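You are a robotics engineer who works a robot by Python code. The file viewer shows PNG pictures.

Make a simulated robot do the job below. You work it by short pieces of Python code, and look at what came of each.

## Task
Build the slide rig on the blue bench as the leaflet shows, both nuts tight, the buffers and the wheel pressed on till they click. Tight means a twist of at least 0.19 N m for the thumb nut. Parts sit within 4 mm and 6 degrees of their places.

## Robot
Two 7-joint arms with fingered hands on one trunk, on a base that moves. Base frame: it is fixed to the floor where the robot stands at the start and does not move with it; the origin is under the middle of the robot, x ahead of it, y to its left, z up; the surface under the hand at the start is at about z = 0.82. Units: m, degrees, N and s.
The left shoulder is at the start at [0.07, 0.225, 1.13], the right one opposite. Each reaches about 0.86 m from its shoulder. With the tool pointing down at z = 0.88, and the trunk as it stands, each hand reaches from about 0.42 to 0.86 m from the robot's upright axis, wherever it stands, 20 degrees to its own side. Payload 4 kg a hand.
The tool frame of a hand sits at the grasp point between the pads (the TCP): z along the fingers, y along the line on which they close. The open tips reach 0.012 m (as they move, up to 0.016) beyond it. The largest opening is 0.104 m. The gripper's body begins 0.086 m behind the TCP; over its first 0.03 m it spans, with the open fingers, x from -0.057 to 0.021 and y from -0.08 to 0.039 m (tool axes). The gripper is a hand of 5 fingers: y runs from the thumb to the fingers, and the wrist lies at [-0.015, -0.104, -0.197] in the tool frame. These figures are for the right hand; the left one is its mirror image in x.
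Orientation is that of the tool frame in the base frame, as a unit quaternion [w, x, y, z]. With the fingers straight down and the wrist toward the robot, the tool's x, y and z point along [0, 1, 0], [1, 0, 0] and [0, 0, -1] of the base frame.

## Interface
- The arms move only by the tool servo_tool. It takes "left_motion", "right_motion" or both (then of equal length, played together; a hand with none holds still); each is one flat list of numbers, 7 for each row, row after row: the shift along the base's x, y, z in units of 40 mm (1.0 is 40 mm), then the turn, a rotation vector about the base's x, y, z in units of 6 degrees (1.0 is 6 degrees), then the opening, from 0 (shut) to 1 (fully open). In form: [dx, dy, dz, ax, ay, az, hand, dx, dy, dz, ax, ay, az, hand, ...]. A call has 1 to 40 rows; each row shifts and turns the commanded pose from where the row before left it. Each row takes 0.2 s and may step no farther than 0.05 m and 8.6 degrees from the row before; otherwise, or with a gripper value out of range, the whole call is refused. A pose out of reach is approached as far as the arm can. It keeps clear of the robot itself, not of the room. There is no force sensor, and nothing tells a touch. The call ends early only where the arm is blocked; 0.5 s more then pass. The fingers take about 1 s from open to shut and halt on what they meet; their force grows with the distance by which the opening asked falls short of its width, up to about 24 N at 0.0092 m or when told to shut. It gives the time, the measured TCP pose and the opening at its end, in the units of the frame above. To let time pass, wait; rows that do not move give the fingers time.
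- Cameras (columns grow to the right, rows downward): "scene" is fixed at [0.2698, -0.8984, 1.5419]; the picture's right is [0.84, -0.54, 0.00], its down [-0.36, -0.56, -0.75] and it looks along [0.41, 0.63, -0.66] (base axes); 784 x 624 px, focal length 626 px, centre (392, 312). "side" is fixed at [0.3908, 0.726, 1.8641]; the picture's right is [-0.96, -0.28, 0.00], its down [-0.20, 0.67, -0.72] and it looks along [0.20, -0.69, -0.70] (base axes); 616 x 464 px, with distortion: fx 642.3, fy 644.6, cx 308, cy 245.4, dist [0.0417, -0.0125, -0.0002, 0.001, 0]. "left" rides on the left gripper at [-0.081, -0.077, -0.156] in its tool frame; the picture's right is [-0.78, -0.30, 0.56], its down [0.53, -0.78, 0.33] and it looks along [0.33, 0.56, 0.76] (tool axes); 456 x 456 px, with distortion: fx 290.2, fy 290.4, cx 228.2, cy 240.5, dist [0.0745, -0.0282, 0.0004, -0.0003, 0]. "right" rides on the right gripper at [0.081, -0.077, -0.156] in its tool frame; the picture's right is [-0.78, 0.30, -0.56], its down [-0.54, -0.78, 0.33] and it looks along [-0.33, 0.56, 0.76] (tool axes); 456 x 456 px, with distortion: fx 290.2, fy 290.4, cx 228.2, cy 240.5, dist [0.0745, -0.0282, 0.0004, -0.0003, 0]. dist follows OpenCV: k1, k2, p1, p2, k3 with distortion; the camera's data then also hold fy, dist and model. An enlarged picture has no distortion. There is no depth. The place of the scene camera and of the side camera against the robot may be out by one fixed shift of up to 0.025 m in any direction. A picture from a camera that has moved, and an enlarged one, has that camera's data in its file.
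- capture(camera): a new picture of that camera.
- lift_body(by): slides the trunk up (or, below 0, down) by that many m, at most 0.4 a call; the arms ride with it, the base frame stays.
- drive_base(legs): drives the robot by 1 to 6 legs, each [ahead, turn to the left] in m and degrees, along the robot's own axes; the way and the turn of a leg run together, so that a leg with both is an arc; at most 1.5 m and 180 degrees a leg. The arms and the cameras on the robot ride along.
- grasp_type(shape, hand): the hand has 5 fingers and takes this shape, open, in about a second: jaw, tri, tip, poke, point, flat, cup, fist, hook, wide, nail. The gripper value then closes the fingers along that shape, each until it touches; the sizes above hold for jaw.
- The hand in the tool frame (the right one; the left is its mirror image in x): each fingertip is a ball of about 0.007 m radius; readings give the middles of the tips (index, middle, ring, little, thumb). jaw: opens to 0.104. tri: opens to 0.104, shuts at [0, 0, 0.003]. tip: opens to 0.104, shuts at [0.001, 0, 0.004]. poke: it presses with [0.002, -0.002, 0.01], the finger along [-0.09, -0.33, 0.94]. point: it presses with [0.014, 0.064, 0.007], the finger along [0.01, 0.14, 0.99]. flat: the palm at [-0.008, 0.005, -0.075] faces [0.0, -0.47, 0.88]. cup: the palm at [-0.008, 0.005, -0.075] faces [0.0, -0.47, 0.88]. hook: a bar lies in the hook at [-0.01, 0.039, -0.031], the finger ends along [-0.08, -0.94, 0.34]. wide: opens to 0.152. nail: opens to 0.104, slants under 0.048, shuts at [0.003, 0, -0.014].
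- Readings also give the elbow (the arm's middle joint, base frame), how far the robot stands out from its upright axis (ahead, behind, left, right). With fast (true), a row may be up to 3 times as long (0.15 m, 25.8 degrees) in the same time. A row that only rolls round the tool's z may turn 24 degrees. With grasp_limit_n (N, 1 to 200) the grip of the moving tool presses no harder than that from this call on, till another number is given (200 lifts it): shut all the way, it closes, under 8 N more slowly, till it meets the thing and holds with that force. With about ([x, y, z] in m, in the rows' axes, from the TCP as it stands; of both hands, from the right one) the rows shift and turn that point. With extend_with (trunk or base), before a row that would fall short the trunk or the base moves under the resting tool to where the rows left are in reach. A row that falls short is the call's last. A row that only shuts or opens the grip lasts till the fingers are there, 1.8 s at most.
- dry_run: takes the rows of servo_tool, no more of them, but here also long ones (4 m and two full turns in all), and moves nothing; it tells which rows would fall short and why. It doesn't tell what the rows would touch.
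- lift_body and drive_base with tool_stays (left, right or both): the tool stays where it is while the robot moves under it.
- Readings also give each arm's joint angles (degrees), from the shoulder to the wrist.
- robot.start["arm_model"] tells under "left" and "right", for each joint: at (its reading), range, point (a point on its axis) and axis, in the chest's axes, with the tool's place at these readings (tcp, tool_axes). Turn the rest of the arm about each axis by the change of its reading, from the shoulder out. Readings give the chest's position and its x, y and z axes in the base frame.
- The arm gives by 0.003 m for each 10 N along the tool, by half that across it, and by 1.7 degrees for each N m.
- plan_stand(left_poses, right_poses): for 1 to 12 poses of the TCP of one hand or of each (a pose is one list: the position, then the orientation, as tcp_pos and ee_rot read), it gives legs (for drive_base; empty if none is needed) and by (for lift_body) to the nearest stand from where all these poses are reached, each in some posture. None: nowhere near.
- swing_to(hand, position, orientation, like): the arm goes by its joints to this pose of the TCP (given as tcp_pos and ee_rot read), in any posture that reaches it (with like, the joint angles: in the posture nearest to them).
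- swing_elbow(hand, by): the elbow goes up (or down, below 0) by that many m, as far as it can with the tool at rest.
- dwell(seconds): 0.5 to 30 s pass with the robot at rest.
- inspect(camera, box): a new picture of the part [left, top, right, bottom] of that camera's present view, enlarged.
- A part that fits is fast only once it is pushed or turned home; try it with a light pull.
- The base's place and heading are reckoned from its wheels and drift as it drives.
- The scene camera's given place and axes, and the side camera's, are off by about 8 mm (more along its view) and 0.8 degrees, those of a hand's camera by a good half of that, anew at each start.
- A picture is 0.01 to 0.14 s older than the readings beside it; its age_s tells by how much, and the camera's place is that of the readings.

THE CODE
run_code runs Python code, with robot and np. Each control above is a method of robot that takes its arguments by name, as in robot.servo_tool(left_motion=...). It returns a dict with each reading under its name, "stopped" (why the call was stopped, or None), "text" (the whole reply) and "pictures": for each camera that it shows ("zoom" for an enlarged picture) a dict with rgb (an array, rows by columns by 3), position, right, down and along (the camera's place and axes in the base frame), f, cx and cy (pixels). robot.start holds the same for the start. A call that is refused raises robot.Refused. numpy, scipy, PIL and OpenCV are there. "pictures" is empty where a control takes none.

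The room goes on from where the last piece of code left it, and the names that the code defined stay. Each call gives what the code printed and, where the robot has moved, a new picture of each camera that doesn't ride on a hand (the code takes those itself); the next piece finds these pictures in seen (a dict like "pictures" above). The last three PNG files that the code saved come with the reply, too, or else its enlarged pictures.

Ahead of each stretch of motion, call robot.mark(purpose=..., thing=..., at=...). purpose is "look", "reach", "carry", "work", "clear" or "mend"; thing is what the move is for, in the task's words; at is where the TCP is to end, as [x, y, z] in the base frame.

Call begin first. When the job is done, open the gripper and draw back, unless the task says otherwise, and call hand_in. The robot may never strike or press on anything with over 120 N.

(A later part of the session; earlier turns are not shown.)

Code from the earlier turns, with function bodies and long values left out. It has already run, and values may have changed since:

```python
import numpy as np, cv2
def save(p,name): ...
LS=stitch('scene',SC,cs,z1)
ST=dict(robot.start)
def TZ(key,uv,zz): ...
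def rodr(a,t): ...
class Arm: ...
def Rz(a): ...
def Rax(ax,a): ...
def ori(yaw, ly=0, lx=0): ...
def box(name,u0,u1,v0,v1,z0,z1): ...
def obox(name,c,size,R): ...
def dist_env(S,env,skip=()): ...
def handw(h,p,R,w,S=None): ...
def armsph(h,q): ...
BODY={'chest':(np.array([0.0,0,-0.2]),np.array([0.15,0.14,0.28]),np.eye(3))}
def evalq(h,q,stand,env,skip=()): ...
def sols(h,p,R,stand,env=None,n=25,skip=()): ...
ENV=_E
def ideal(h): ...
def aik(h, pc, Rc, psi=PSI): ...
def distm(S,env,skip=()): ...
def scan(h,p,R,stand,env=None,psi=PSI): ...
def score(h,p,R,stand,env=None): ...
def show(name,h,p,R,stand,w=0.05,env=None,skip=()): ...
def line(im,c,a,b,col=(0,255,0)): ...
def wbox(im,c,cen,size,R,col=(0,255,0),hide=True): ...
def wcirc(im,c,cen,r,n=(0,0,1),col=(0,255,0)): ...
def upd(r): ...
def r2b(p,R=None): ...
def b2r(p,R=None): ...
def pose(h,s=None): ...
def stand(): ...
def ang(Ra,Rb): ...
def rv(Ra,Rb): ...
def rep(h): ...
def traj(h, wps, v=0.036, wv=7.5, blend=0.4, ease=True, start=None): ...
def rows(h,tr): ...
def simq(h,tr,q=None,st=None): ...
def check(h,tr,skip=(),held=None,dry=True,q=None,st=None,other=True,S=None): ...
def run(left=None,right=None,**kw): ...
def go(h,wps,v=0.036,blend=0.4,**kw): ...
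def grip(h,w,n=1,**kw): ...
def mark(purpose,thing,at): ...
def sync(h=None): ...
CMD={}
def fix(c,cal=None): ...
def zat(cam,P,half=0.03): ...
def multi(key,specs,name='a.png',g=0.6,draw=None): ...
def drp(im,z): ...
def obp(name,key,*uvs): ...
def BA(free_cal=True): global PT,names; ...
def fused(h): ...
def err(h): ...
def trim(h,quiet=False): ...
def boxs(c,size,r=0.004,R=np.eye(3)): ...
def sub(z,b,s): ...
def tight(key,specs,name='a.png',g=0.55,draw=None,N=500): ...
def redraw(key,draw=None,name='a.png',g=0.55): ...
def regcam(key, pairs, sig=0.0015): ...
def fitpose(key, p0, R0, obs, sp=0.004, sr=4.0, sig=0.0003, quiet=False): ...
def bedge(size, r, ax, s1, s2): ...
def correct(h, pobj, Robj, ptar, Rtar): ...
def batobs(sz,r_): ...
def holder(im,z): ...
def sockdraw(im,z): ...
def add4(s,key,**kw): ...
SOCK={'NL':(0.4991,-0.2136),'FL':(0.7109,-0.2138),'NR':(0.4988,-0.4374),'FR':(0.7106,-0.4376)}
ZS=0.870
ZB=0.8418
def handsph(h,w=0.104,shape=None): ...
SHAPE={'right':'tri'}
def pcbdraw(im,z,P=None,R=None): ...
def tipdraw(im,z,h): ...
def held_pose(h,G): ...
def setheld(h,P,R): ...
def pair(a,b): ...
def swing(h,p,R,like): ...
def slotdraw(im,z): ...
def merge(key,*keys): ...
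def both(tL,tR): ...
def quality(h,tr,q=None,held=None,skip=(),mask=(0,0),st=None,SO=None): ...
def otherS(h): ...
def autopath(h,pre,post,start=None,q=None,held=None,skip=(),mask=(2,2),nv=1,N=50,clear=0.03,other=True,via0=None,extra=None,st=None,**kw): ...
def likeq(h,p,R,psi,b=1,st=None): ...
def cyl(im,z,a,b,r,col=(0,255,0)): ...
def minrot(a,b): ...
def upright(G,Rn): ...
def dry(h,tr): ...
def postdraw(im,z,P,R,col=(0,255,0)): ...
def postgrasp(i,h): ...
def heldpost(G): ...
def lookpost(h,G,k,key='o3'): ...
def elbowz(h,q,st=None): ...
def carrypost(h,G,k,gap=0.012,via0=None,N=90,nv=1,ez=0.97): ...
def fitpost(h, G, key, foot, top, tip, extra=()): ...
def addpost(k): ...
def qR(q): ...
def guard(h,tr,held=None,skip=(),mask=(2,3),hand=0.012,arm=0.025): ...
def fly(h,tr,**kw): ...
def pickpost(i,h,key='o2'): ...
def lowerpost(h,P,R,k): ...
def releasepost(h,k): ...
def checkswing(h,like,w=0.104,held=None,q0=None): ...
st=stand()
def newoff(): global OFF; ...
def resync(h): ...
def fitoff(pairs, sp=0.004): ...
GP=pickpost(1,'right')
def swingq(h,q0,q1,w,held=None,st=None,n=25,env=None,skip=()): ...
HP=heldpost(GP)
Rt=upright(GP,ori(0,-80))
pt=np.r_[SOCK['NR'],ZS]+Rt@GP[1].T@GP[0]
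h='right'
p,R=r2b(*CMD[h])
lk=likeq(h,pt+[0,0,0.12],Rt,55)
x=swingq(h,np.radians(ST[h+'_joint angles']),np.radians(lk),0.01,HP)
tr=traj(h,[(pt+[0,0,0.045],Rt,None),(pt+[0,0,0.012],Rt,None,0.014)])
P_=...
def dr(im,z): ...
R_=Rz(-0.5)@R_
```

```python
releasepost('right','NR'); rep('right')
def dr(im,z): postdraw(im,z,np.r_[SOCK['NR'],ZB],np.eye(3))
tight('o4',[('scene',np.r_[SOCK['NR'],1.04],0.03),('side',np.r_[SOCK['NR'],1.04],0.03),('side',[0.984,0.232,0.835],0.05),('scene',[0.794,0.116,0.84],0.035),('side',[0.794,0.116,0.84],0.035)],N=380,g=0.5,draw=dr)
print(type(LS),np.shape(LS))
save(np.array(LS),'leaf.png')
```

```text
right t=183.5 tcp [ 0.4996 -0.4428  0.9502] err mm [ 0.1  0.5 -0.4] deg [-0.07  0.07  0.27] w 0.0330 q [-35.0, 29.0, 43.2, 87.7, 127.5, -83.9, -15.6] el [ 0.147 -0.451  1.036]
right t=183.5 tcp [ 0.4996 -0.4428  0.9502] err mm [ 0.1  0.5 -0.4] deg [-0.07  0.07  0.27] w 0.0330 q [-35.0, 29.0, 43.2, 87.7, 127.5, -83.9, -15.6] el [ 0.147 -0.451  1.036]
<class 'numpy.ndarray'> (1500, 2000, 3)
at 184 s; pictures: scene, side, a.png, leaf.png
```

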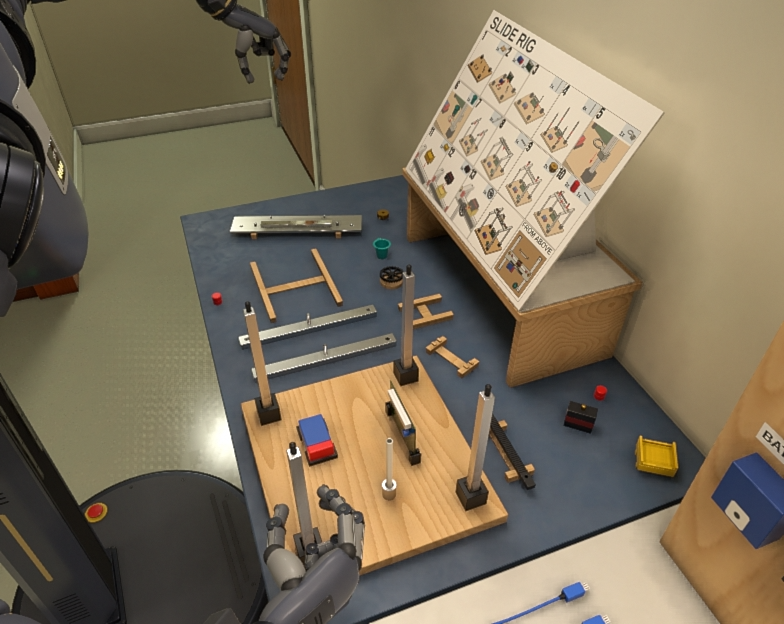

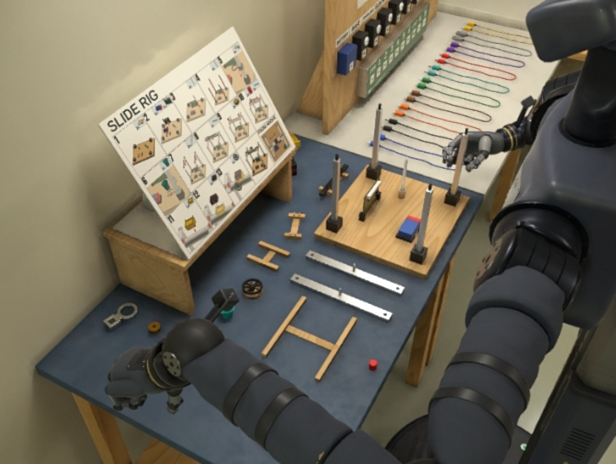

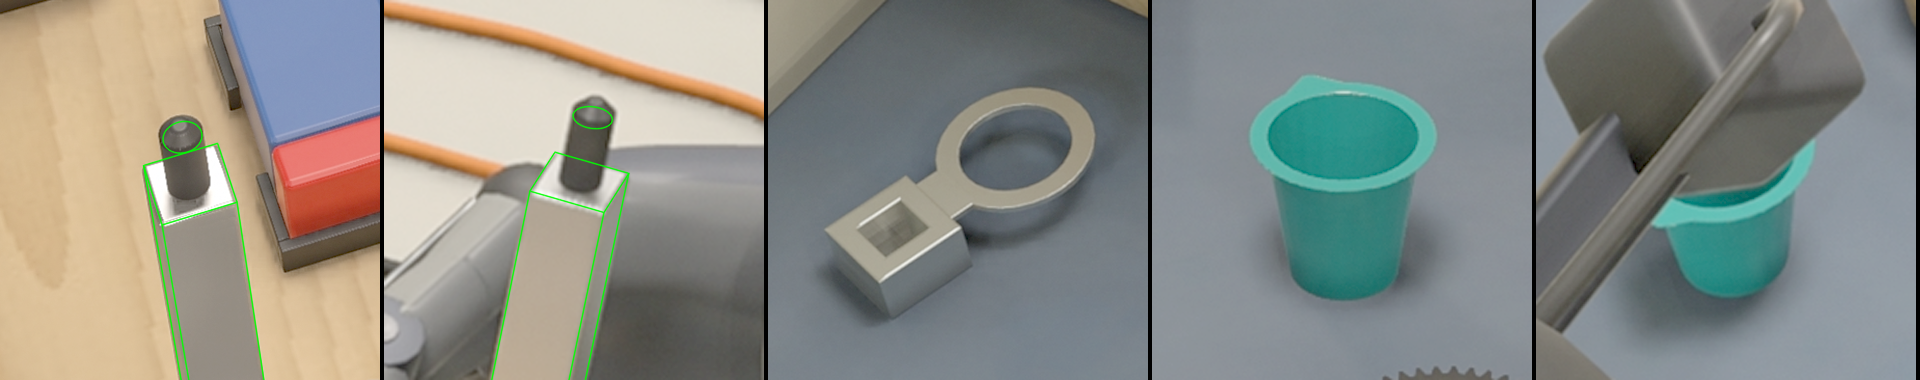

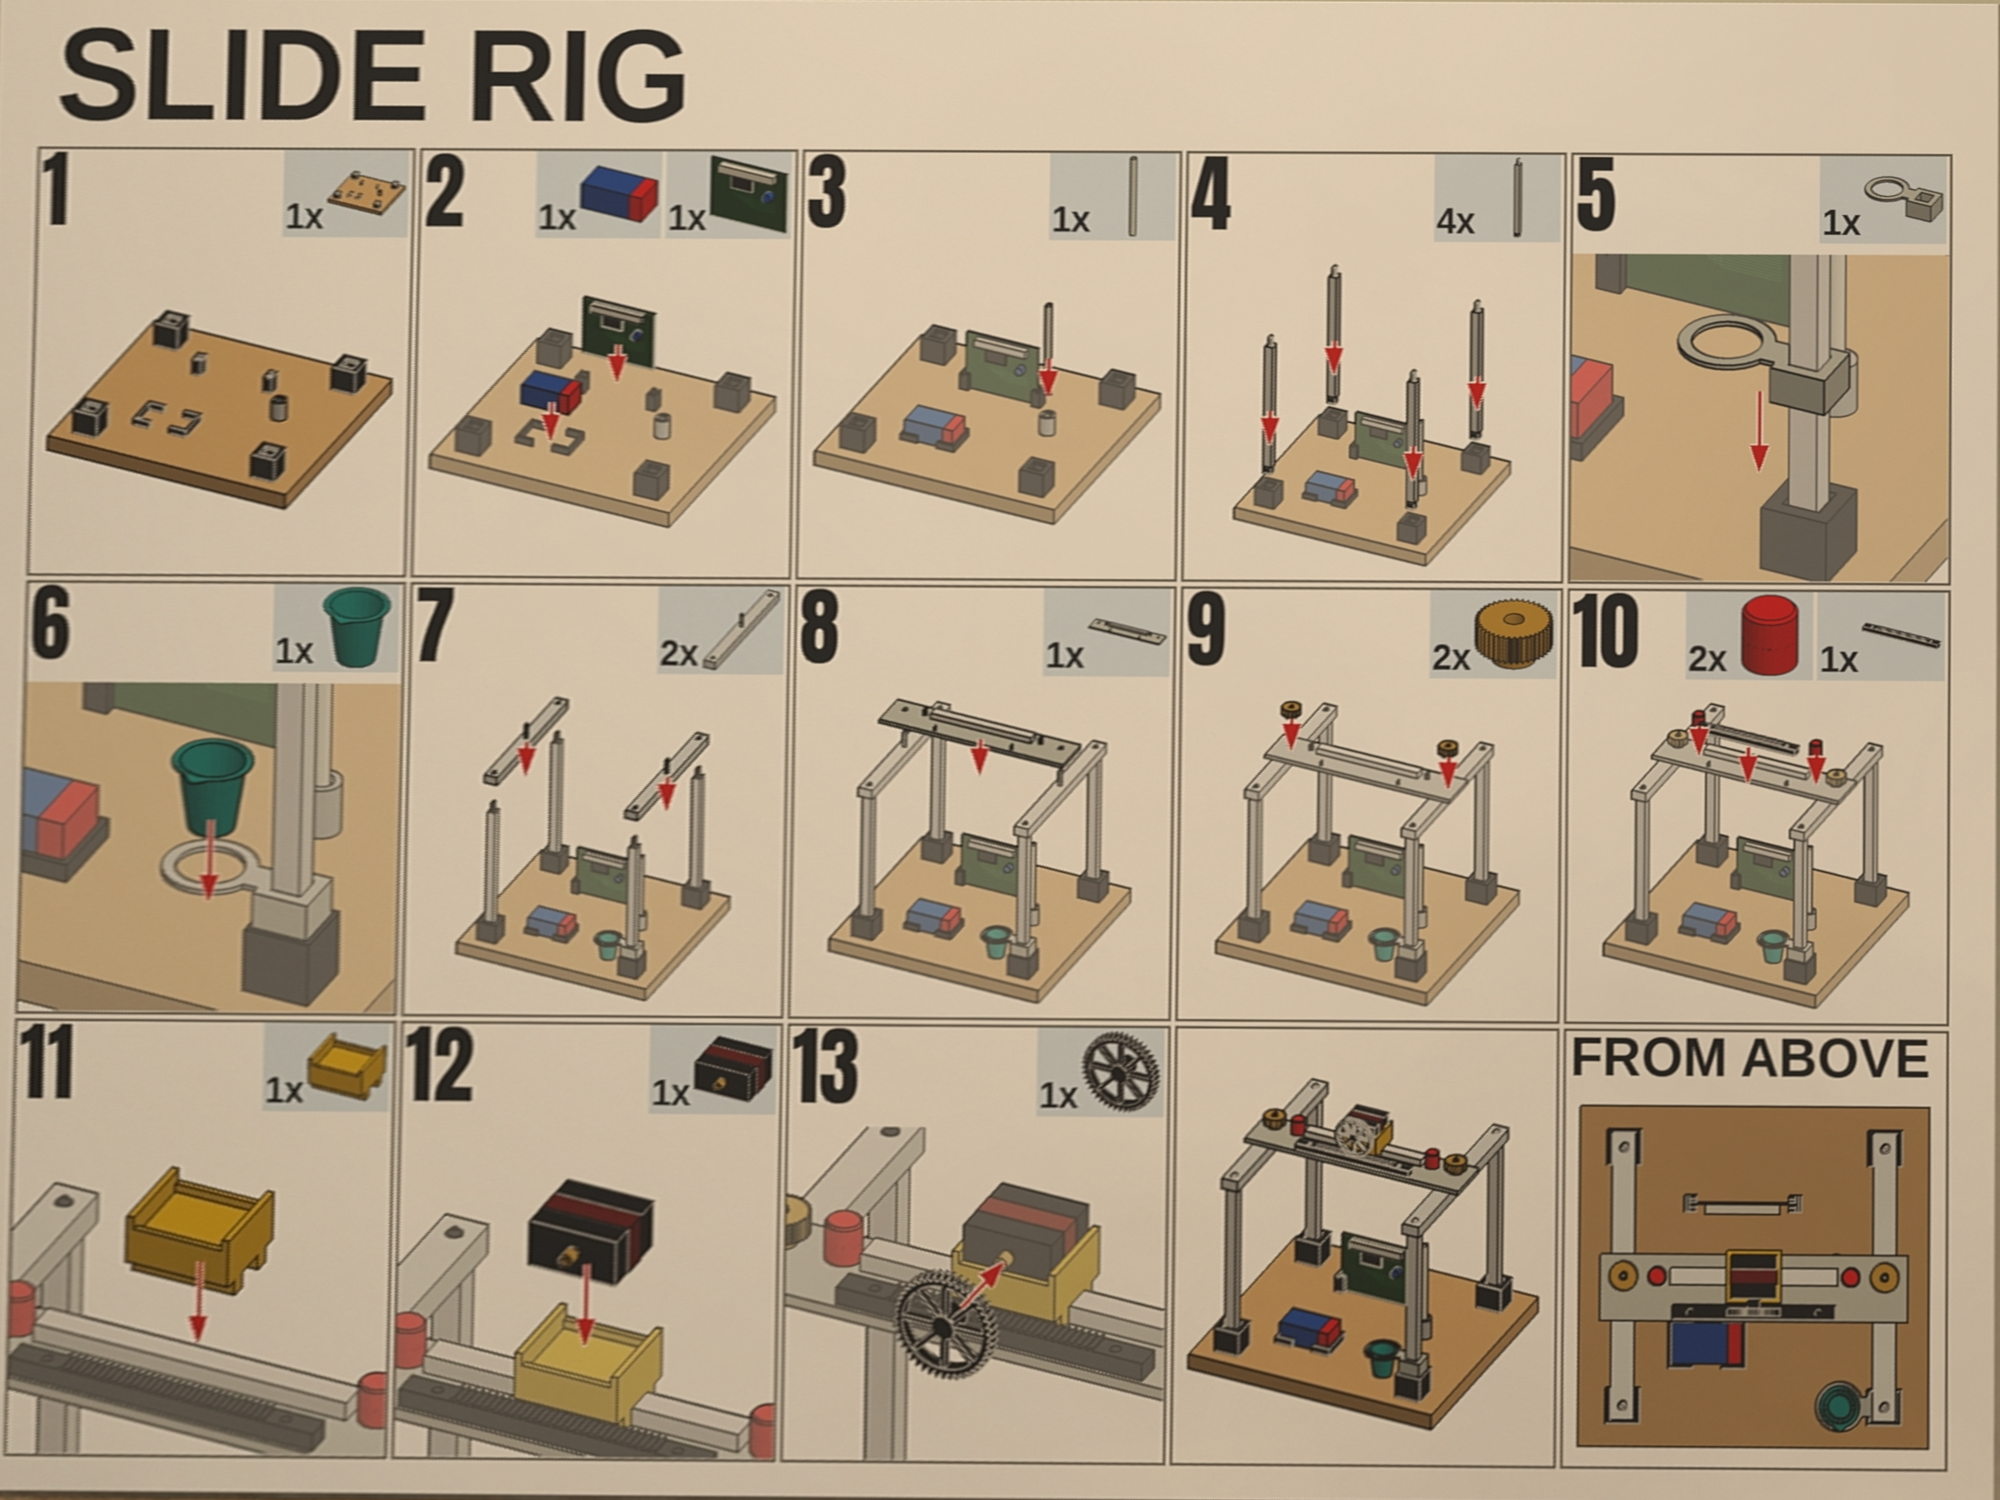

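```python
print([k for k in robot.start.keys()]); print(robot.start.get('text','')[:2500])
print(BODY)
print({k:ENV[k] for k in ['shelf','legL','leaflet','panel','gusset','panelstuff','wall','bench']})
```

```text
['stopped', 'text', 'time', 'left_tcp_pos', 'left_ee_rot', 'left_grip_width', 'left_shape', 'left_fingertips', 'left_joint angles', 'left_elbow', 'right_tcp_pos', 'right_ee_rot', 'right_grip_width', 'right_shape', 'right_fingertips', 'right_joint angles', 'right_elbow', 'trunk travel left (down, up)', 'robot x, y, heading', 'stands out', 'chest position', 'chest axes', 'pictures', 'arm_model']
time: 0.0
left_tcp_pos: [0.587, 0.0999, 1.0822]
left_ee_rot: [0.001, 0.707, 0.707, 0.0]
left_grip_width: 0.1036
left_shape: jaw
left_fingertips: [[-0.0055, 0.0584, 0.0029], [0.0111, 0.0586, 0.0043], [0.0285, 0.0601, 0.0004], [0.044, 0.0572, -0.0185], [0.0, -0.0591, 0.0024]]
left_joint angles: [73.8, 16.6, -38.6, 97.6, 37.6, -115.2, 44.1]
left_elbow: [0.3848, 0.307, 1.059]
right_tcp_pos: [0.4703, -0.2981, 1.1401]
right_ee_rot: [0.0, 0.707, 0.707, 0.0]
right_grip_width: 0.1035
right_shape: jaw
right_fingertips: [[0.0056, 0.0575, 0.0032], [-0.0106, 0.0597, 0.004], [-0.0278, 0.0585, -0.0001], [-0.0433, 0.0571, -0.019], [0.0003, -0.0581, 0.0026]]
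right_joint angles: [-5.9, 126.1, 26.9, 116.4, 105.8, -60.3, 43.4]
right_elbow: [0.1109, -0.4863, 1.3296]
trunk travel left (down, up): [-0.625, 0.315]
robot x, y, heading: [-0.0039, -0.0016, -0.2]
stands out: [0.663, 0.27, 0.381, 0.568]
chest position: [0.0004, -0.0011, 1.1297]
chest axes: [[1.0, 0.0, -0.0002], [0.0, 1.0, 0.0001], [0.0002, -0.0001, 1.0]]
{'chest': (array([ 0. ,  0. , -0.2]), array([0.15, 0.14, 0.28]), array([[1., 0., 0.],
       [0., 1., 0.],
       [0., 0., 1.]]))}
{'shelf': (array([ 0.9515, -0.0615,  0.9735]), array([0.1035, 0.2175, 0.0115]), array([[1., 0., 0.],
       [0., 1., 0.],
       [0., 0., 1.]])), 'legL': (array([0.959 , 0.145 , 0.8969]), array([0.096 , 0.009 , 0.0741]), array([[1., 0., 0.],
       [0., 1., 0.],
       [0., 0., 1.]])), 'leaflet': (array([ 0.928, -0.067,  1.114]), array([0.1525, 0.211 , 0.004 ]), array([[ 0.4939,  0.    , -0.8695],
       [ 0.    ,  1.    ,  0.    ],
       [ 0.8695,  0.    ,  0.4939]])), 'panel': (array([ 0.9215, -0.9315,  1.1618]), array([0.0135, 0.3685, 0.3392]), array([[1., 0., 0.],
       [0., 1., 0.],
       [0., 0., 1.]])), 'gusset': (array([ 0.99  , -0.6015,  1.0118]), array([0.06  , 0.0385, 0.1891]), array([[1., 0., 0.],
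       [0., 1., 0.],
       [0., 0., 1.]])), 'panelstuff': (array([ 0.885, -0.945,  1.081]), array([0.025, 0.355, 0.22 ]), array([[1., 0., 0.],
       [0., 1., 0.],
       [0., 0., 1.]])), 'wall': (array([ 1.1275, -0.25  ,  1.001 ]), array([0.0725, 1.25  , 1.    ]), array([[1., 0., 0.],
       [0., 1., 0.],
       [0., 0., 1.]])), 'bench': (array([ 0.7475, -0.5235,  0.7868]), array([0.3075, 0.9265, 0.0358]), array([[1., 0., 0.],
       [0., 1., 0.],
       [0., 0., 1.]]))}
at 184 s; pictures: none, as the robot has not moved
```

```python
import time
def best(h,p,R,st,env=None,q=False):
    s=scan(h,np.array(p,float),R,st,env)
    sc=np.minimum(np.minimum(s['m']/25,(s['de']/0.05)[:,None]),(s['db']/0.04)[:,None]); sc=np.where(np.isfinite(sc),sc,-9)
    i,b=np.unravel_index(sc.argmax(),sc.shape)
    return (sc[i,b],np.degrees(s['q'][i,b]).round(),s['el'][i].round(2),s['psi'][i],b) if q else sc[i,b]
NRp=np.array(SOCK['NR'])
poses=[([0.9885,0.2524,0.8305],ori(-14,30)),(np.r_[NRp,1.075],ori(180,30)),(np.r_[NRp,0.88],ori(180,30))]
t0=time.time(); out=[]
for u in [0.15,0.23]:
  for v in [0.0,-0.1,-0.2,-0.3,-0.4]:
    for hd in [-40,-60,-80,-100]:
      for z in [1.2,1.3,1.42]:
        st=(u,v,hd,z); sc=[best('left',p,R,st) for p,R in poses]; out.append((min(sc),min(sc[1:]),st,np.round(sc,2)))
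print(time.time()-t0)
for o in sorted(out,key=lambda o:-o[0])[:15]: print(o)
print()
for o in sorted(out,key=lambda o:-o[1])[:10]: print(o)
st=sorted(out,key=lambda o:-o[0])[0][2]
for p,R in poses: print(best('left',p,R,st,q=True), dist_env(handw('left',np.array(p),R,0.025),ENV,('ring',)))
```

```text
Traceback (most recent call last):
  File "code115", line 14, in <module>
    st=(u,v,hd,z); sc=[best('left',p,R,st) for p,R in poses]; out.append((min(sc),min(sc[1:]),st,np.round(sc,2)))
                       ~~~~^^^^^^^^^^^^^^^
  File "code115", line 4, in best
    sc=np.minimum(np.minimum(s['m']/25,(s['de']/0.05)[:,None]),(s['db']/0.04)[:,None]); sc=np.where(np.isfinite(sc),sc,-9)
                             ~^^^^^
TypeError: 'NoneType' object is not subscriptable
at 184 s; pictures: none, as the robot has not moved
```

```python
def best(h,p,R,st,env=None,q=False):
    s=scan(h,np.array(p,float),R,st,env)
    if s is None: return (-9,None) if q else -9
    sc=np.minimum(np.minimum(s['m']/25,(s['de']/0.05)[:,None]),(s['db']/0.04)[:,None]); sc=np.where(np.isfinite(sc),sc,-9)
    i,b=np.unravel_index(sc.argmax(),sc.shape)
    return (round(sc[i,b],2),np.degrees(s['q'][i,b]).round(),s['el'][i].round(2),s['psi'][i].round(),b) if q else sc[i,b]
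t0=time.time(); out=[]
for u in [0.15,0.23]:
  for v in [0.0,-0.1,-0.2,-0.3,-0.4]:
    for hd in [-40,-60,-80,-100]:
      for z in [1.2,1.3,1.42]:
        st=(u,v,hd,z); sc=[best('left',p,R,st) for p,R in poses]; out.append((round(min(sc),2),round(min(sc[1:]),2),st,np.round(sc,2)))
print(time.time()-t0)
for o in sorted(out,key=lambda o:-o[0])[:15]: print(o)
print()
for o in sorted(out,key=lambda o:-o[1])[:10]: print(o)
for kk in (0,1):
  st=sorted(out,key=lambda o:-o[kk])[0][2]
  for p,R in poses: print(best('left',p,R,st,q=True), dist_env(handw('left',np.array(p),R,0.025),ENV,('ring',)))
```

```text
2.4342362880706787
(np.float64(0.38), np.float64(0.38), (0.23, 0.0, -60, 1.2), array([1.55, 0.38, 0.57]))
(np.float64(0.32), np.float64(0.32), (0.23, -0.1, -40, 1.2), array([0.66, 0.41, 0.32]))
(-9, -9, (0.15, 0.0, -40, 1.2), array([-9, -9, -9]))
(-9, -9, (0.15, 0.0, -40, 1.3), array([-9, -9, -9]))
(-9, -9, (0.15, 0.0, -40, 1.42), array([-9, -9, -9]))
(-9, -9, (0.15, 0.0, -60, 1.2), array([-9, -9, -9]))
(-9, -9, (0.15, 0.0, -60, 1.3), array([-9, -9, -9]))
(-9, -9, (0.15, 0.0, -60, 1.42), array([-9, -9, -9]))
(-9, np.float64(0.58), (0.15, 0.0, -80, 1.2), array([-9.  ,  0.58,  0.99]))
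(-9, np.float64(0.82), (0.15, 0.0, -80, 1.3), array([-9.  ,  0.82,  1.02]))
(-9, -9, (0.15, 0.0, -80, 1.42), array([-9.  ,  1.03, -9.  ]))
(-9, np.float64(0.89), (0.15, 0.0, -100, 1.2), array([-9.  ,  0.89,  1.05]))
(-9, np.float64(0.88), (0.15, 0.0, -100, 1.3), array([-9.  ,  0.88,  1.43]))
(-9, np.float64(1.09), (0.15, 0.0, -100, 1.42), array([-9.  ,  1.29,  1.09]))
(-9, -9, (0.15, -0.1, -40, 1.2), array([-9.  , -0.06, -9.  ]))

(-9, np.float64(1.52), (0.23, 0.0, -100, 1.42), array([-9.  ,  1.52,  1.52]))
(-9, np.float64(1.5), (0.15, -0.2, -80, 1.42), array([-9. ,  1.5,  1.5]))
(-9, np.float64(1.47), (0.23, -0.1, -100, 1.42), array([-9.  ,  1.54,  1.47]))
(-9, np.float64(1.46), (0.15, -0.1, -100, 1.42), array([-9.  ,  1.46,  1.69]))
(-9, np.float64(1.4), (0.15, -0.3, -60, 1.42), array([-9.  ,  1.43,  1.4 ]))
(-9, np.float64(1.37), (0.15, -0.1, -80, 1.42), array([-9.  ,  1.37,  1.51]))
(-9, np.float64(1.35), (0.23, -0.1, -80, 1.42), array([-9.  ,  1.58,  1.35]))
(-9, np.float64(1.33), (0.15, -0.2, -60, 1.42), array([-9.  ,  1.33,  1.46]))
(-9, np.float64(1.31), (0.15, -0.4, -40, 1.42), array([-9.  ,  1.31,  1.43]))
(-9, np.float64(1.28), (0.15, -0.1, -100, 1.3), array([-9.  ,  1.47,  1.28]))
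(np.float64(1.55), array([-26.,  46.,  81.,  48.,  77., -76., -31.]), array([0.63, 0.26, 1.01]), np.float64(35.0), np.int64(1)) (np.float64(-0.007164101615137635), 'bench', np.int64(17))
(np.float64(0.38), array([ 107.,   -4., -136.,   37.,   -3.,  106.,  101.]), array([ 0.59, -0.24,  1.28]), np.float64(140.0), np.int64(0)) (np.float64(0.00942313174736419), 'PNR', np.int64(17))
(np.float64(0.57), array([  81.,   -9., -128.,   20.,  -22.,  101.,   93.]), array([ 0.56, -0.26,  1.14]), np.float64(125.0), np.int64(0)) (np.float64(-0.0024339312479308506), 'sockNR', np.int64(17))
(-9, None) (np.float64(-0.007164101615137635), 'bench', np.int64(17))
(np.float64(1.52), array([  80.,   67., -109.,   83.,  -43.,   75.,  108.]), array([ 0.71, -0.3 ,  1.39]), np.float64(110.0), np.int64(0)) (np.float64(0.00942313174736419), 'PNR', np.int64(17))
(np.float64(1.52), array([  53.,   46., -103.,   47.,  -37.,   72.,   86.]), array([ 0.62, -0.34,  1.27]), np.float64(120.0), np.int64(0)) (np.float64(-0.0024339312479308506), 'sockNR', np.int64(17))
at 184 s; pictures: none, as the robot has not moved
```

```python
for ly in [20,24,28,32]:
    S=handsph('left',0.0246,'tip'); R=ori(180,ly); p=np.r_[NRp,0.879]-R@[-0.001,0,0.004]
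    Sw=np.c_[p+S[:,:3]@R.T,S[:,3]]; m=S[:,2]<-0.02
    print(ly,dist_env(Sw[m],{'PNR':ENV['PNR']}), 'lowest non-tip',(Sw[m][:,2]-Sw[m][:,3]).min().round(4))
tasks={'ringpick':[([0.9885,0.2524,0.836],ori(-14,28))],
'ringplace':[(np.r_[NRp,1.075],ori(180,28)),(np.r_[NRp,0.882],ori(180,28))],
'cuppick':[([0.794,0.116,0.85],ori(-100,0))],
'cupplace':[([0.4988,-0.3988,0.895],ori(-10,5))],
'barpick':[([0.606,-0.037,0.835],ori(-90)),([0.612,-0.117,0.835],ori(-90))],
'barplace':[([0.605,-0.214,1.06],ori(-90)),([0.605,-0.4375,1.06],ori(-90))],
'deckpick':[([0.663,0.264,0.84],ori(-109))],
'deckplace':[([0.605,-0.326,1.07],ori(0))],
'nutpick':[([0.8435,0.2435,0.835],ori(-30)),([0.904,0.221,0.835],ori(-10))],
'buf1':[([0.471,0.088,0.835],ori(-60))],
'wheel':[([0.784,0.035,0.84],ori(-60))]}
print(list(tasks))
t0=time.time(); out=[]
for u in [0.17,0.24]:
  for v in [0.1,0.0,-0.1,-0.2]:
    for hd in [-40,-55,-70,-85]:
        row=[];zz=[]
        for k,ps in tasks.items():
            c=[(min(best('left',p,R,(u,v,hd,z)) for p,R in ps),z) for z in [1.12,1.22,1.32,1.42]]; b=max(c); row.append(b[0]); zz.append(b[1])
        print((u,v,hd),np.round(row,1),zz[:4])
print(time.time()-t0)
```

```text
20 (np.float64(0.009273076895806316), 'PNR', np.int64(13)) lowest non-tip 0.8934
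24 (np.float64(0.010305068709346422), 'PNR', np.int64(40)) lowest non-tip 0.8926
28 (np.float64(0.010725032230270593), 'PNR', np.int64(40)) lowest non-tip 0.8906
32 (np.float64(0.01123045338606194), 'PNR', np.int64(40)) lowest non-tip 0.8866
['ringpick', 'ringplace', 'cuppick', 'cupplace', 'barpick', 'barplace', 'deckpick', 'deckplace', 'nutpick', 'buf1', 'wheel']
(0.17, 0.1, -40) [ 2.  -9.   1.   0.2  2.3  0.7  2.7  0.7  1.5  1.3  1.5] [1.12, 1.42, 1.42, 1.12]
(0.17, 0.1, -55) [ 1.9 -9.   1.   0.9  2.   1.3  2.3  1.2  1.5  1.3  1.5] [1.22, 1.42, 1.42, 1.22]
(0.17, 0.1, -70) [ 1.8 -9.   1.   1.4  1.8  0.9  1.8  1.   1.5  1.3  1.5] [1.12, 1.42, 1.42, 1.42]
(0.17, 0.1, -85) [ 1.3 -0.3  1.   1.2  1.8  0.6  1.5  1.   1.5  1.5  1.5] [1.12, 1.12, 1.42, 1.42]
(0.17, 0.0, -40) [ 1.6 -9.   1.   0.7  2.   1.2  2.5  1.2  1.5  1.3  1.5] [1.12, 1.42, 1.42, 1.12]
(0.17, 0.0, -55) [ 1.5 -9.   1.   1.2  1.8  0.8  2.3  1.   1.5  1.4  1.5] [1.12, 1.42, 1.12, 1.42]
(0.17, 0.0, -70) [0.7 0.6 1.  1.1 1.8 0.5 1.6 0.9 1.5 1.6 1.5] [1.12, 1.22, 1.42, 1.42]
(0.17, 0.0, -85) [-9.   1.1  1.   1.   1.8  0.3  1.2  0.7  1.4  1.2  1.5] [1.42, 1.32, 1.42, 1.42]
(0.17, -0.1, -40) [-9.   0.1  1.   1.1  2.   0.7  1.7  1.1  1.5  1.6  1.5] [1.42, 1.22, 1.42, 1.42]
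(0.17, -0.1, -55) [-9.   1.   1.   1.   1.9  0.4  1.7  0.8  1.5  1.8  1.5] [1.42, 1.32, 1.42, 1.42]
(0.17, -0.1, -70) [-9.   1.3  1.   0.8  1.9  0.3  1.2  0.4  1.5  1.4  1.5] [1.42, 1.42, 1.32, 1.42]
(0.17, -0.1, -85) [-9.   1.5  1.   1.1  1.8  0.3  0.6  0.1  1.1  1.1  1.5] [1.42, 1.42, 1.32, 1.42]
(0.17, -0.2, -40) [-9.   1.   1.   1.   2.   0.5  1.5  0.6  1.5  1.9  1.5] [1.42, 1.32, 1.32, 1.42]
(0.17, -0.2, -55) [-9.   1.4  1.   0.8  2.   0.3  0.8  0.2  1.4  1.7  1.5] [1.42, 1.42, 1.32, 1.42]
(0.17, -0.2, -70) [-9.   1.4  0.8  0.7  1.9  0.3  0.3 -0.1  1.2  1.2  1.5] [1.42, 1.42, 1.22, 1.42]
(0.17, -0.2, -85) [-9.   1.3  0.3  0.9  1.4  0.4 -9.  -0.3 -9.   0.9  1.3] [1.42, 1.42, 1.12, 1.42]
(0.24, 0.1, -40) [ 2.  -9.   1.  -0.1  1.9  0.7  2.2  0.5  1.5  0.2  1.5] [1.22, 1.42, 1.42, 1.12]
(0.24, 0.1, -55) [ 2.  -9.   1.   0.7  1.7  1.   2.2  1.1  1.5  0.7  1.5] [1.32, 1.42, 1.12, 1.22]
(0.24, 0.1, -70) [ 1.9 -9.   1.   1.2  1.5  0.6  1.9  1.   1.5  0.7  1.5] [1.22, 1.42, 1.42, 1.42]
(0.24, 0.1, -85) [1.5 0.6 1.  1.2 1.5 0.3 1.6 0.8 1.4 0.5 1.5] [1.22, 1.22, 1.42, 1.42]
(0.24, 0.0, -40) [ 2.  -9.   1.   0.5  1.7  0.8  2.6  1.   1.5  1.3  1.5] [1.22, 1.42, 1.42, 1.12]
(0.24, 0.0, -55) [ 2.  -9.   1.   1.   1.5  0.4  2.1  1.   1.5  1.4  1.5] [1.22, 1.42, 1.22, 1.42]
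(0.24, 0.0, -70) [1.5 1.1 1.  1.  1.5 0.1 1.6 0.8 1.5 1.5 1.5] [1.22, 1.32, 1.22, 1.42]
(0.24, 0.0, -85) [ 1.1  1.2  1.   1.   1.5 -0.1  1.2  0.5  1.5  0.7  1.5] [1.12, 1.32, 1.42, 1.42]
(0.24, -0.1, -40) [1.8 0.4 1.  0.9 1.6 0.3 2.3 1.  1.5 1.5 1.5] [1.12, 1.22, 1.42, 1.42]
(0.24, -0.1, -55) [1.5 1.1 1.  0.9 1.6 0.  1.8 0.7 1.5 1.8 1.5] [1.12, 1.32, 1.42, 1.22]
(0.24, -0.1, -70) [-9.   1.3  1.   0.8  1.6 -0.1  1.3  0.3  1.5  1.3  1.5] [1.42, 1.42, 1.42, 1.42]
(0.24, -0.1, -85) [-9.   1.3  1.   0.7  1.7 -0.1  0.8 -0.1  1.2  1.   1.5] [1.42, 1.42, 1.42, 1.42]
(0.24, -0.2, -40) [-9.   1.   1.   0.7  1.7  0.1  1.8  0.4  1.5  1.9  1.5] [1.42, 1.32, 1.42, 1.42]
(0.24, -0.2, -55) [-9.   1.2  1.   0.5  1.7 -0.1  1.2  0.   1.5  1.5  1.5] [1.42, 1.42, 1.42, 1.32]
(0.24, -0.2, -70) [-9.   1.2  0.9  0.1  1.8 -0.   0.7 -0.3  1.3  1.1  1.5] [1.42, 1.42, 1.32, 1.42]
(0.24, -0.2, -85) [-9.   1.1  0.7 -0.6  1.4 -0.  -9.  -0.5  0.4  0.8  1.3] [1.42, 1.42, 1.22, 1.42]
15.918077230453491
at 184 s; pictures: none, as the robot has not moved
```

```python
s0=stand()
def arc(s,a,t):
    if abs(t)<1e-6: d=a
    else: d=2*a/np.radians(t)*np.sin(np.radians(t)/2)
    m=np.radians(s[2]+t/2); return (s[0]+d*np.cos(m),s[1]+d*np.sin(m),s[2]+t)
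tk={'ringpick':[([0.9885,0.2524,0.836],ori(-14,22))],'ringplace':[(np.r_[NRp,1.075],ori(180,22)),(np.r_[NRp,0.882],ori(180,22))],'cuppick':tasks['cuppick'],'cupplace':tasks['cupplace']}
for a in [0,0.025,0.05]:
  for t in [-55,-62,-70,-78]:
    st=arc(s0,a,t); 
    print(a,t,np.round(st,3),[ (z,[float(round(min(best('left',p,R,st+(z,)) for p,R in ps),1)) for ps in tk.values()]) for z in [1.16,1.22,1.28]])
for st in [(0.23,0.0,-70),(0.24,0.0,-70),(0.24,-0.02,-66),(0.24,-0.04,-62),(0.25,-0.02,-70),(0.25,0.0,-74)]:
    print(st,[ (z,[float(round(min(best('left',p,R,st+(z,)) for p,R in ps),1)) for ps in tk.values()]) for z in [1.22,1.28,1.32]])
```

```text
0 -55 [  0.2    -0.049 -51.189] [(1.16, [1.7, 0.6, 1.0, 1.1]), (1.22, [1.3, 0.8, 1.0, 1.1]), (1.28, [-9.0, 0.7, 1.0, 1.0])]
0 -62 [  0.2    -0.049 -58.189] [(1.16, [1.6, 0.8, 1.0, 1.0]), (1.22, [1.0, 1.0, 1.0, 1.0]), (1.28, [-9.0, 1.1, 1.0, 1.0])]
0 -70 [  0.2    -0.049 -66.189] [(1.16, [1.1, 1.0, 1.0, 0.8]), (1.22, [-9.0, 1.1, 1.0, 0.9]), (1.28, [-9.0, 1.2, 1.0, 0.9])]
0 -78 [  0.2    -0.049 -74.189] [(1.16, [-9.0, 0.9, 1.0, 0.5]), (1.22, [-9.0, 1.0, 1.0, 0.7]), (1.28, [-9.0, 1.1, 1.0, 0.8])]
0.025 -55 [  0.222  -0.059 -51.189] [(1.16, [1.9, 0.8, 1.0, 1.0]), (1.22, [1.6, 1.0, 1.0, 1.0]), (1.28, [0.9, 0.8, 1.0, 1.0])]
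0.025 -62 [  0.221  -0.06  -58.189] [(1.16, [1.8, 0.9, 1.0, 1.0]), (1.22, [1.4, 1.1, 1.0, 0.9]), (1.28, [-9.0, 1.2, 1.0, 0.9])]
0.025 -70 [  0.22   -0.061 -66.189] [(1.16, [1.4, 0.9, 1.0, 0.7]), (1.22, [0.7, 1.0, 1.0, 0.9]), (1.28, [-9.0, 1.1, 1.0, 0.8])]
0.025 -78 [  0.219  -0.062 -74.189] [(1.16, [-9.0, 0.8, 1.0, 0.5]), (1.22, [-9.0, 0.9, 0.9, 0.6]), (1.28, [-9.0, 1.0, 0.9, 0.8])]
0.05 -55 [  0.244  -0.068 -51.189] [(1.16, [1.8, 0.9, 1.0, 0.9]), (1.22, [1.9, 1.0, 1.0, 0.9]), (1.28, [1.3, 0.9, 1.0, 0.9])]
0.05 -62 [  0.242  -0.071 -58.189] [(1.16, [1.7, 0.9, 1.0, 0.9]), (1.22, [1.6, 1.0, 1.0, 0.9]), (1.28, [0.8, 1.1, 1.0, 0.9])]
0.05 -70 [  0.24   -0.073 -66.189] [(1.16, [1.3, 0.9, 1.0, 0.7]), (1.22, [1.0, 0.9, 1.0, 0.8]), (1.28, [-9.0, 1.0, 1.0, 0.8])]
0.05 -78 [  0.238  -0.076 -74.189] [(1.16, [0.6, 0.7, 0.9, 0.4]), (1.22, [-9.0, 0.8, 0.9, 0.5]), (1.28, [-9.0, 1.0, 0.9, 0.7])]
(0.23, 0.0, -70) [(1.22, [1.4, 1.1, 1.0, 0.9]), (1.28, [1.2, 1.2, 1.0, 0.9]), (1.32, [-9.0, 1.3, 1.0, 0.9])]
(0.24, 0.0, -70) [(1.22, [1.4, 1.0, 1.0, 0.9]), (1.28, [1.4, 1.1, 1.0, 0.9]), (1.32, [0.8, 1.3, 1.0, 0.9])]
(0.24, -0.02, -66) [(1.22, [1.5, 1.0, 1.0, 0.9]), (1.28, [1.4, 1.1, 1.0, 0.9]), (1.32, [0.5, 1.2, 1.0, 0.9])]
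(0.24, -0.04, -62) [(1.22, [1.5, 1.0, 1.0, 0.9]), (1.28, [1.2, 1.1, 1.0, 0.9]), (1.32, [-9.0, 1.2, 1.0, 0.9])]
(0.25, -0.02, -70) [(1.22, [1.6, 0.9, 1.0, 0.9]), (1.28, [1.3, 1.1, 1.0, 0.9]), (1.32, [0.3, 1.1, 1.0, 0.8])]
(0.25, 0.0, -74) [(1.22, [1.5, 1.0, 1.0, 0.9]), (1.28, [1.4, 1.1, 1.0, 0.9]), (1.32, [0.6, 1.2, 1.0, 0.9])]
at 184 s; pictures: none, as the robot has not moved
```

```python
SHAPE['left']='tip'
h='left'; Rp=ori(180,24)
def descent(st,Rp=Rp):
    top=np.r_[NRp,1.09]; s=scan(h,top,Rp,st); res=[]
    if s is None: return []
    tr=traj(h,[(np.r_[NRp,0.882],Rp,0.025,0.02)],start=(top,Rp,0.025))
    for i in range(0,72):
        for b in range(4):
            if s['m'][i,b]>14 and s['de'][i]>0.03:
                r=quality(h,tr,s['q'][i,b],None,('PNR','sockNR'),(0,0),st)
                if r is None: continue
                res.append((round(min(r['m'],s['m'][i,b])),round(r['arm']*1000),round(r['body']*1000),s['psi'][i].round(),b,np.degrees(s['q'][i,b]).round(),np.degrees(r['Q'][-1]).round()))
    return sorted(res,key=lambda x:-min(x[0]/25,x[1]/50,x[2]/40))
for st in [arc(s0,0.025,-62)+(1.22,),arc(s0,0.025,-62)+(1.28,),arc(s0,0.05,-62)+(1.26,),(0.24,-0.02,-66,1.28),(0.24,0,-70,1.28),arc(s0,0.025,-62)+(1.36,)]:
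    print(np.round(st,3))
    for r in descent(st)[:3]: print('  ',r)
    print('   pick',best(h,[0.9885,0.2524,0.836],ori(-14,24),st,q=True))
```

```text
[  0.221  -0.06  -58.189   1.22 ]
   (24, 57, 130, np.float64(115.0), 0, array([ 108.,   14., -114.,   68.,  -25.,   91.,  110.]), array([  87.,   10., -120.,   59.,  -33.,   79.,   98.]))
   (23, 54, 131, np.float64(110.0), 0, array([ 105.,   15., -109.,   68.,  -29.,   92.,  113.]), array([  85.,   11., -116.,   59.,  -37.,   80.,  100.]))
   (22, 59, 128, np.float64(120.0), 0, array([ 110.,   13., -118.,   68.,  -21.,   90.,  108.]), array([  89.,    9., -125.,   59.,  -28.,   78.,   96.]))
   pick (np.float64(1.18), array([-32.,  84., -72.,  32.,  67.,  63., 103.]), array([0.71, 0.19, 1.17]), np.float64(-165.0), np.int64(0))
[  0.221  -0.06  -58.189   1.28 ]
   (27, 62, 120, np.float64(110.0), 0, array([ 100.,   15., -110.,   68.,  -32.,   88.,  110.]), array([  78.,    7., -116.,   50.,  -39.,   80.,   95.]))
   (26, 65, 120, np.float64(115.0), 0, array([ 102.,   14., -115.,   68.,  -28.,   87.,  107.]), array([  80.,    6., -121.,   50.,  -35.,   78.,   93.]))
   (25, 61, 121, np.float64(105.0), 0, array([  97.,   16., -106.,   68.,  -36.,   90.,  112.]), array([  76.,    8., -112.,   50.,  -44.,   81.,   97.]))
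   pick (-9, None)
[  0.242  -0.071 -58.189   1.26 ]
   (29, 53, 127, np.float64(110.0), 0, array([ 102.,   16., -110.,   74.,  -31.,   86.,  114.]), array([  81.,   10., -117.,   60.,  -39.,   75.,  100.]))
   (26, 55, 126, np.float64(115.0), 0, array([ 105.,   15., -115.,   74.,  -27.,   84.,  111.]), array([  83.,    9., -121.,   60.,  -34.,   74.,   98.]))
   (28, 50, 128, np.float64(105.0), 0, array([  99.,   17., -105.,   74.,  -35.,   87.,  116.]), array([  79.,   11., -112.,   60.,  -44.,   77.,  102.]))
   pick (np.float64(0.95), array([-40.,  76., -49.,  26.,  52.,  60., 103.]), array([0.71, 0.2 , 1.18]), np.float64(-180.0), np.int64(0))
[  0.24  -0.02 -66.     1.28]
   (29, 60, 130, np.float64(110.0), 0, array([ 100.,   20., -111.,   67.,  -32.,   86.,  112.]), array([  78.,   12., -116.,   50.,  -38.,   78.,   96.]))
   (27, 58, 130, np.float64(105.0), 0, array([  97.,   21., -106.,   67.,  -36.,   88.,  114.]), array([  76.,   13., -111.,   50.,  -42.,   79.,   98.]))
   (26, 62, 129, np.float64(115.0), 0, array([ 102.,   19., -116.,   67.,  -27.,   85.,  109.]), array([  80.,   11., -121.,   50.,  -33.,   77.,   95.]))
   pick (np.float64(1.17), array([138., 105., 115.,  31.,  75.,  61.,  97.]), array([0.73, 0.19, 1.2 ]), np.float64(-160.0), np.int64(2))
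[  0.24   0.   -70.     1.28]
   (28, 61, 136, np.float64(110.0), 0, array([ 100.,   23., -112.,   66.,  -32.,   87.,  112.]), array([  78.,   15., -116.,   48.,  -37.,   79.,   96.]))
   (27, 59, 136, np.float64(105.0), 0, array([  97.,   24., -107.,   66.,  -36.,   88.,  114.]), array([  76.,   16., -111.,   48.,  -41.,   80.,   97.]))
   (26, 63, 135, np.float64(115.0), 0, array([ 102.,   22., -117.,   66.,  -27.,   85.,  109.]), array([  80.,   14., -121.,   48.,  -32.,   77.,   94.]))
   pick (np.float64(1.27), array([136., 106., 108.,  34.,  86.,  64.,  95.]), array([0.74, 0.19, 1.2 ]), np.float64(-150.0), np.int64(2))
[  0.221  -0.06  -58.189   1.36 ]
   (23, 75, 87, np.float64(90.0), 0, array([ 81.,  16., -93.,  65., -53.,  91., 113.]), array([ 62.,  -0., -98.,  28., -60.,  87.,  88.]))
   (23, 75, 87, np.float64(90.0), 1, array([ 81.,  16., -93.,  65., 127., -91., -67.]), array([ 62.,  -0., -98.,  28., 120., -87., -92.]))
   (23, 75, 88, np.float64(95.0), 0, array([ 84.,  16., -98.,  65., -49.,  89., 112.]), array([  63.,   -0., -103.,   28.,  -55.,   86.,   87.]))
   pick (-9, None)
at 184 s; pictures: none, as the robot has not moved
```

```python
h='left'; pL,RL=r2b(*CMD[h]); print(pL,RL.round(2))
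def simdrive(h,a,t,z,p,R,q=None,s0=None,n=24):
    s0=stand() if s0 is None else s0; q=np.radians(ST[h+'_joint angles']) if q is None else q; out=[]
    for f in np.linspace(0,1,n+1)[1:]:
        st=arc(s0,a*f,t*f)+(z,); Q,OK=simq(h,[(p,R,0.04)],q,st); q=Q[-1]; e=evalq(h,q,st,ENV); out.append((OK[-1],np.degrees(q).round(),round(e[2]*1000),e[3],round(e[1]*1000)))
    return q,out
q,out=simdrive(h,0.04,-62,1.28,pL,RL)
for o in out[3::4]: print(o)
for st in [arc(s0,0.04,-60)+(1.24,),arc(s0,0.04,-62)+(1.22,)]:
  print(np.round(st,3),descent(st)[:1])
  s=scan(h,np.array([0.9885,0.2524,0.836]),ori(-14,24),st)
  for i in range(0,72,2):
    for b in range(4):
        if s['m'][i,b]>20 and s['de'][i]>0.04 and s['q'][i,b,5]<0: print(s['psi'][i].round(),b,np.degrees(s['q'][i,b]).round(),s['m'][i,b].round(),s['el'][i].round(2),s['de'][i].round(3))
```

```text
[0.6681 0.4562 1.0703] [[-0.07  1.    0.  ]
 [ 1.    0.07 -0.  ]
 [-0.    0.   -1.  ]]
(True, array([ 22., 119., -50., 111.,  97., -23.,  18.]), 418, 'deck', 235)
(True, array([ 39., 131., -75., 113., 110., -18.,   2.]), 418, 'deck', 214)
(True, array([ 56., 143., -92., 112., 117., -22., -12.]), 416, 'deck', 183)
(False, array([  45.,  146., -104.,  102.,  163.,  -22.,  -53.]), 419, 'deck', 176)
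(False, array([  48.,  146., -115.,   87.,  163.,  -35.,  -52.]), 388, 'PNL', 174)
(False, array([  62.,  146., -127.,   59.,  163.,  -59.,  -57.]), 347, 'PNL', 171)
[  0.234  -0.066 -56.189   1.24 ] [(26, 57, 121, np.float64(115.0), 0, array([ 106.,   12., -113.,   68.,  -26.,   89.,  110.]), array([  85.,    6., -120.,   57.,  -34.,   78.,   98.]))]
-180.0 1 [ -45.   82.  -45.   33. -127.  -58.  -78.] 21.0 [0.71 0.21 1.19] 0.105
-170.0 1 [ -25.   84.  -74.   33. -116.  -60.  -79.] 31.0 [0.72 0.2  1.19] 0.105
-160.0 1 [   0.   84. -109.   33. -106.  -63.  -81.] 31.0 [0.73 0.19 1.18] 0.105
-40.0 1 [ 10.  56. 123.  33.   6. -86. -61.] 24.0 [0.71 0.14 1.07] 0.075
-30.0 1 [  6.  55. 117.  33.  15. -85. -58.] 30.0 [0.7  0.15 1.06] 0.079
-20.0 1 [  2.  53. 111.  33.  25. -84. -55.] 31.0 [0.69 0.16 1.06] 0.084
-10.0 1 [ -3.  53. 105.  33.  34. -83. -53.] 31.0 [0.68 0.16 1.06] 0.09
0.0 1 [ -7.  52.  99.  33.  43. -81. -50.] 31.0 [0.67 0.17 1.05] 0.097
10.0 1 [-11.  52.  93.  33.  52. -79. -48.] 31.0 [0.66 0.18 1.06] 0.103
20.0 1 [-16.  52.  87.  33.  62. -76. -47.] 31.0 [0.66 0.19 1.06] 0.105
30.0 1 [-20.  52.  81.  33.  71. -74. -46.] 31.0 [0.65 0.2  1.06] 0.105
40.0 1 [-25.  53.  74.  33.  80. -71. -45.] 31.0 [0.65 0.21 1.07] 0.105
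50.0 1 [-29.  54.  68.  33.  90. -68. -45.] 31.0 [0.64 0.22 1.08] 0.105
60.0 1 [-33.  55.  62.  33.  99. -65. -45.] 31.0 [0.64 0.23 1.09] 0.105
60.0 3 [ 147.  125. -118.   33.   99.  -65.  -45.] 22.0 [0.64 0.23 1.09] 0.105
70.0 1 [-38.  56.  56.  33. 109. -62. -46.] 28.0 [0.64 0.24 1.1 ] 0.105
70.0 3 [ 142.  124. -124.   33.  109.  -62.  -46.] 23.0 [0.64 0.24 1.1 ] 0.105
80.0 1 [-42.  58.  50.  33. 119. -59. -47.] 24.0 [0.64 0.24 1.11] 0.105
90.0 1 [-46.  60.  43.  33. 130. -57. -49.] 20.0 [0.65 0.25 1.12] 0.105
[  0.234  -0.067 -58.189   1.22 ] [(26, 53, 131, np.float64(115.0), 0, array([ 108.,   15., -113.,   71.,  -25.,   89.,  112.]), array([  88.,   10., -120.,   63.,  -33.,   76.,  100.]))]
-160.0 1 [ -34.   86.  -74.   36. -107.  -64.  -81.] 32.0 [0.73 0.18 1.18] 0.105
-160.0 3 [ 146.   94.  106.   36. -107.  -64.  -81.] 24.0 [0.73 0.18 1.18] 0.105
-150.0 1 [   5.   85. -123.   36.  -97.  -67.  -81.] 24.0 [0.74 0.17 1.18] 0.105
-40.0 1 [  8.  57. 127.  36.   6. -89. -60.] 20.0 [0.71 0.13 1.05] 0.066
-30.0 1 [  3.  56. 121.  36.  15. -88. -57.] 26.0 [0.7  0.14 1.05] 0.07
-20.0 1 [ -1.  54. 115.  36.  24. -87. -54.] 28.0 [0.69 0.15 1.04] 0.076
-10.0 1 [ -6.  53. 109.  36.  34. -86. -51.] 29.0 [0.68 0.16 1.04] 0.083
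0.0 1 [-11.  52. 103.  36.  43. -84. -49.] 31.0 [0.67 0.17 1.04] 0.091
10.0 1 [-15.  52.  98.  36.  52. -81. -47.] 34.0 [0.66 0.18 1.04] 0.099
20.0 1 [-20.  51.  92.  36.  61. -79. -45.] 34.0 [0.66 0.19 1.04] 0.105
30.0 1 [-25.  51.  86.  36.  71. -76. -44.] 34.0 [0.65 0.2  1.05] 0.105
40.0 1 [-30.  52.  80.  36.  80. -73. -43.] 34.0 [0.64 0.21 1.05] 0.105
50.0 1 [-34.  52.  74.  36.  89. -70. -42.] 32.0 [0.64 0.22 1.06] 0.105
60.0 1 [-39.  53.  69.  36.  99. -67. -43.] 27.0 [0.64 0.23 1.07] 0.105
60.0 3 [ 141.  127. -111.   36.   99.  -67.  -43.] 20.0 [0.64 0.23 1.07] 0.105
70.0 1 [-44.  55.  63.  36. 109. -64. -44.] 22.0 [0.64 0.24 1.09] 0.105
70.0 3 [ 136.  125. -117.   36.  109.  -64.  -44.] 22.0 [0.64 0.24 1.09] 0.105
80.0 3 [ 132.  124. -123.   36.  119.  -61.  -45.] 23.0 [0.64 0.24 1.1 ] 0.105
at 184 s; pictures: none, as the robot has not moved
```

```python
Pk=np.array([0.9885,0.2524,0.836]); Rk=ori(-14,24)
for st in [arc(s0,0.05,-59)+(1.28,),arc(s0,0.05,-62)+(1.25,),arc(s0,0.045,-64)+(1.22,),(0.24,-0.02,-66,1.28),(0.245,-0.03,-62,1.28)]:
    print(np.round(st,3))
    d=descent(st)
    for r in [r for r in d if r[4]==1][:3]+[r for r in d if r[4]==0][:1]: print('  ',r)
    print('   pick',best(h,Pk,Rk,st,q=True))
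```

```text
[  0.243  -0.07  -55.189   1.28 ]
   (24, 55, 112, np.float64(100.0), 1, array([  94.,   12., -100.,   69.,  140.,  -90.,  -64.]), array([  74.,    5., -108.,   52.,  131.,  -81.,  -80.]))
   (23, 54, 111, np.float64(95.0), 1, array([ 91.,  13., -95.,  69., 136., -92., -61.]), array([  72.,    5., -103.,   52.,  127.,  -83.,  -79.]))
   (21, 52, 110, np.float64(90.0), 1, array([ 89.,  13., -91.,  69., 132., -94., -59.]), array([ 70.,   6., -98.,  52., 122., -85., -77.]))
   (27, 57, 112, np.float64(105.0), 0, array([  97.,   12., -105.,   69.,  -36.,   88.,  114.]), array([  76.,    4., -112.,   52.,  -44.,   79.,   99.]))
   pick (np.float64(0.84), array([-19.,  75., -70.,  23.,  52.,  59., 104.]), array([0.71, 0.2 , 1.18]), np.float64(-180.0), np.int64(0))
[  0.242  -0.071 -58.189   1.25 ]
   (23, 45, 130, np.float64(95.0), 1, array([ 94.,  18., -95.,  74., 138., -92., -58.]), array([  76.,   13., -102.,   62.,  128.,  -81.,  -74.]))
   (22, 46, 130, np.float64(100.0), 1, array([  97.,   18., -100.,   74.,  142.,  -90.,  -61.]), array([  78.,   12., -107.,   62.,  132.,  -79.,  -75.]))
   (21, 43, 129, np.float64(90.0), 1, array([ 91.,  18., -90.,  74., 134., -94., -56.]), array([ 73.,  13., -98.,  62., 123., -83., -72.]))
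   (26, 54, 127, np.float64(115.0), 0, array([ 106.,   15., -114.,   74.,  -26.,   85.,  112.]), array([  85.,    9., -121.,   62.,  -34.,   74.,   99.]))
   pick (np.float64(1.11), array([-32.,  80., -72.,  30.,  68.,  63., 100.]), array([0.73, 0.19, 1.18]), np.float64(-165.0), np.int64(0))
[  0.238  -0.069 -60.189   1.22 ]
   (20, 42, 142, np.float64(100.0), 1, array([100.,  21., -99.,  75., 144., -92., -59.]), array([  81.,   17., -107.,   67.,  133.,  -79.,  -73.]))
   (21, 39, 142, np.float64(95.0), 1, array([ 97.,  21., -94.,  75., 140., -94., -56.]), array([  79.,   17., -102.,   67.,  129.,  -81.,  -71.]))
   (19, 36, 141, np.float64(90.0), 1, array([ 94.,  21., -89.,  75., 136., -96., -54.]), array([ 76.,  18., -97.,  67., 125., -84., -69.]))
   (26, 51, 138, np.float64(115.0), 0, array([ 109.,   18., -114.,   75.,  -24.,   87.,  113.]), array([  89.,   14., -121.,   67.,  -33.,   74.,  101.]))
   pick (np.float64(1.27), array([136.,  97., 110.,  34.,  77.,  67.,  99.]), array([0.73, 0.17, 1.17]), np.float64(-155.0), np.int64(2))
[  0.24  -0.02 -66.     1.28]
   (24, 56, 130, np.float64(100.0), 1, array([  94.,   22., -101.,   67.,  140.,  -90.,  -64.]), array([  74.,   13., -106.,   50.,  133.,  -81.,  -81.]))
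   (23, 54, 130, np.float64(95.0), 1, array([ 91.,  22., -96.,  67., 136., -92., -62.]), array([  72.,   14., -101.,   50.,  128.,  -83.,  -79.]))
   (21, 53, 129, np.float64(90.0), 1, array([ 89.,  22., -90.,  67., 132., -94., -60.]), array([ 70.,  14., -96.,  50., 124., -84., -78.]))
   (29, 60, 130, np.float64(110.0), 0, array([ 100.,   20., -111.,   67.,  -32.,   86.,  112.]), array([  78.,   12., -116.,   50.,  -38.,   78.,   96.]))
   pick (np.float64(1.17), array([138., 105., 115.,  31.,  75.,  61.,  97.]), array([0.73, 0.19, 1.2 ]), np.float64(-160.0), np.int64(2))
[  0.245  -0.03  -62.      1.28 ]
   (24, 57, 118, np.float64(100.0), 1, array([  94.,   16., -101.,   65.,  140.,  -90.,  -64.]), array([  74.,    8., -107.,   47.,  133.,  -82.,  -81.]))
   (23, 56, 118, np.float64(95.0), 1, array([ 91.,  17., -95.,  65., 136., -92., -62.]), array([  72.,    8., -102.,   47.,  128.,  -84.,  -80.]))
   (21, 55, 117, np.float64(90.0), 1, array([ 89.,  17., -90.,  65., 132., -94., -60.]), array([ 70.,   9., -97.,  47., 123., -85., -78.]))
   (28, 60, 118, np.float64(110.0), 0, array([  99.,   15., -110.,   65.,  -32.,   87.,  111.]), array([  78.,    7., -116.,   47.,  -38.,   79.,   96.]))
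   pick (np.float64(1.34), array([-30.,  79., -78.,  35.,  77.,  60.,  94.]), array([0.74, 0.2 , 1.21]), np.float64(-160.0), np.int64(0))
at 184 s; pictures: none, as the robot has not moved
```

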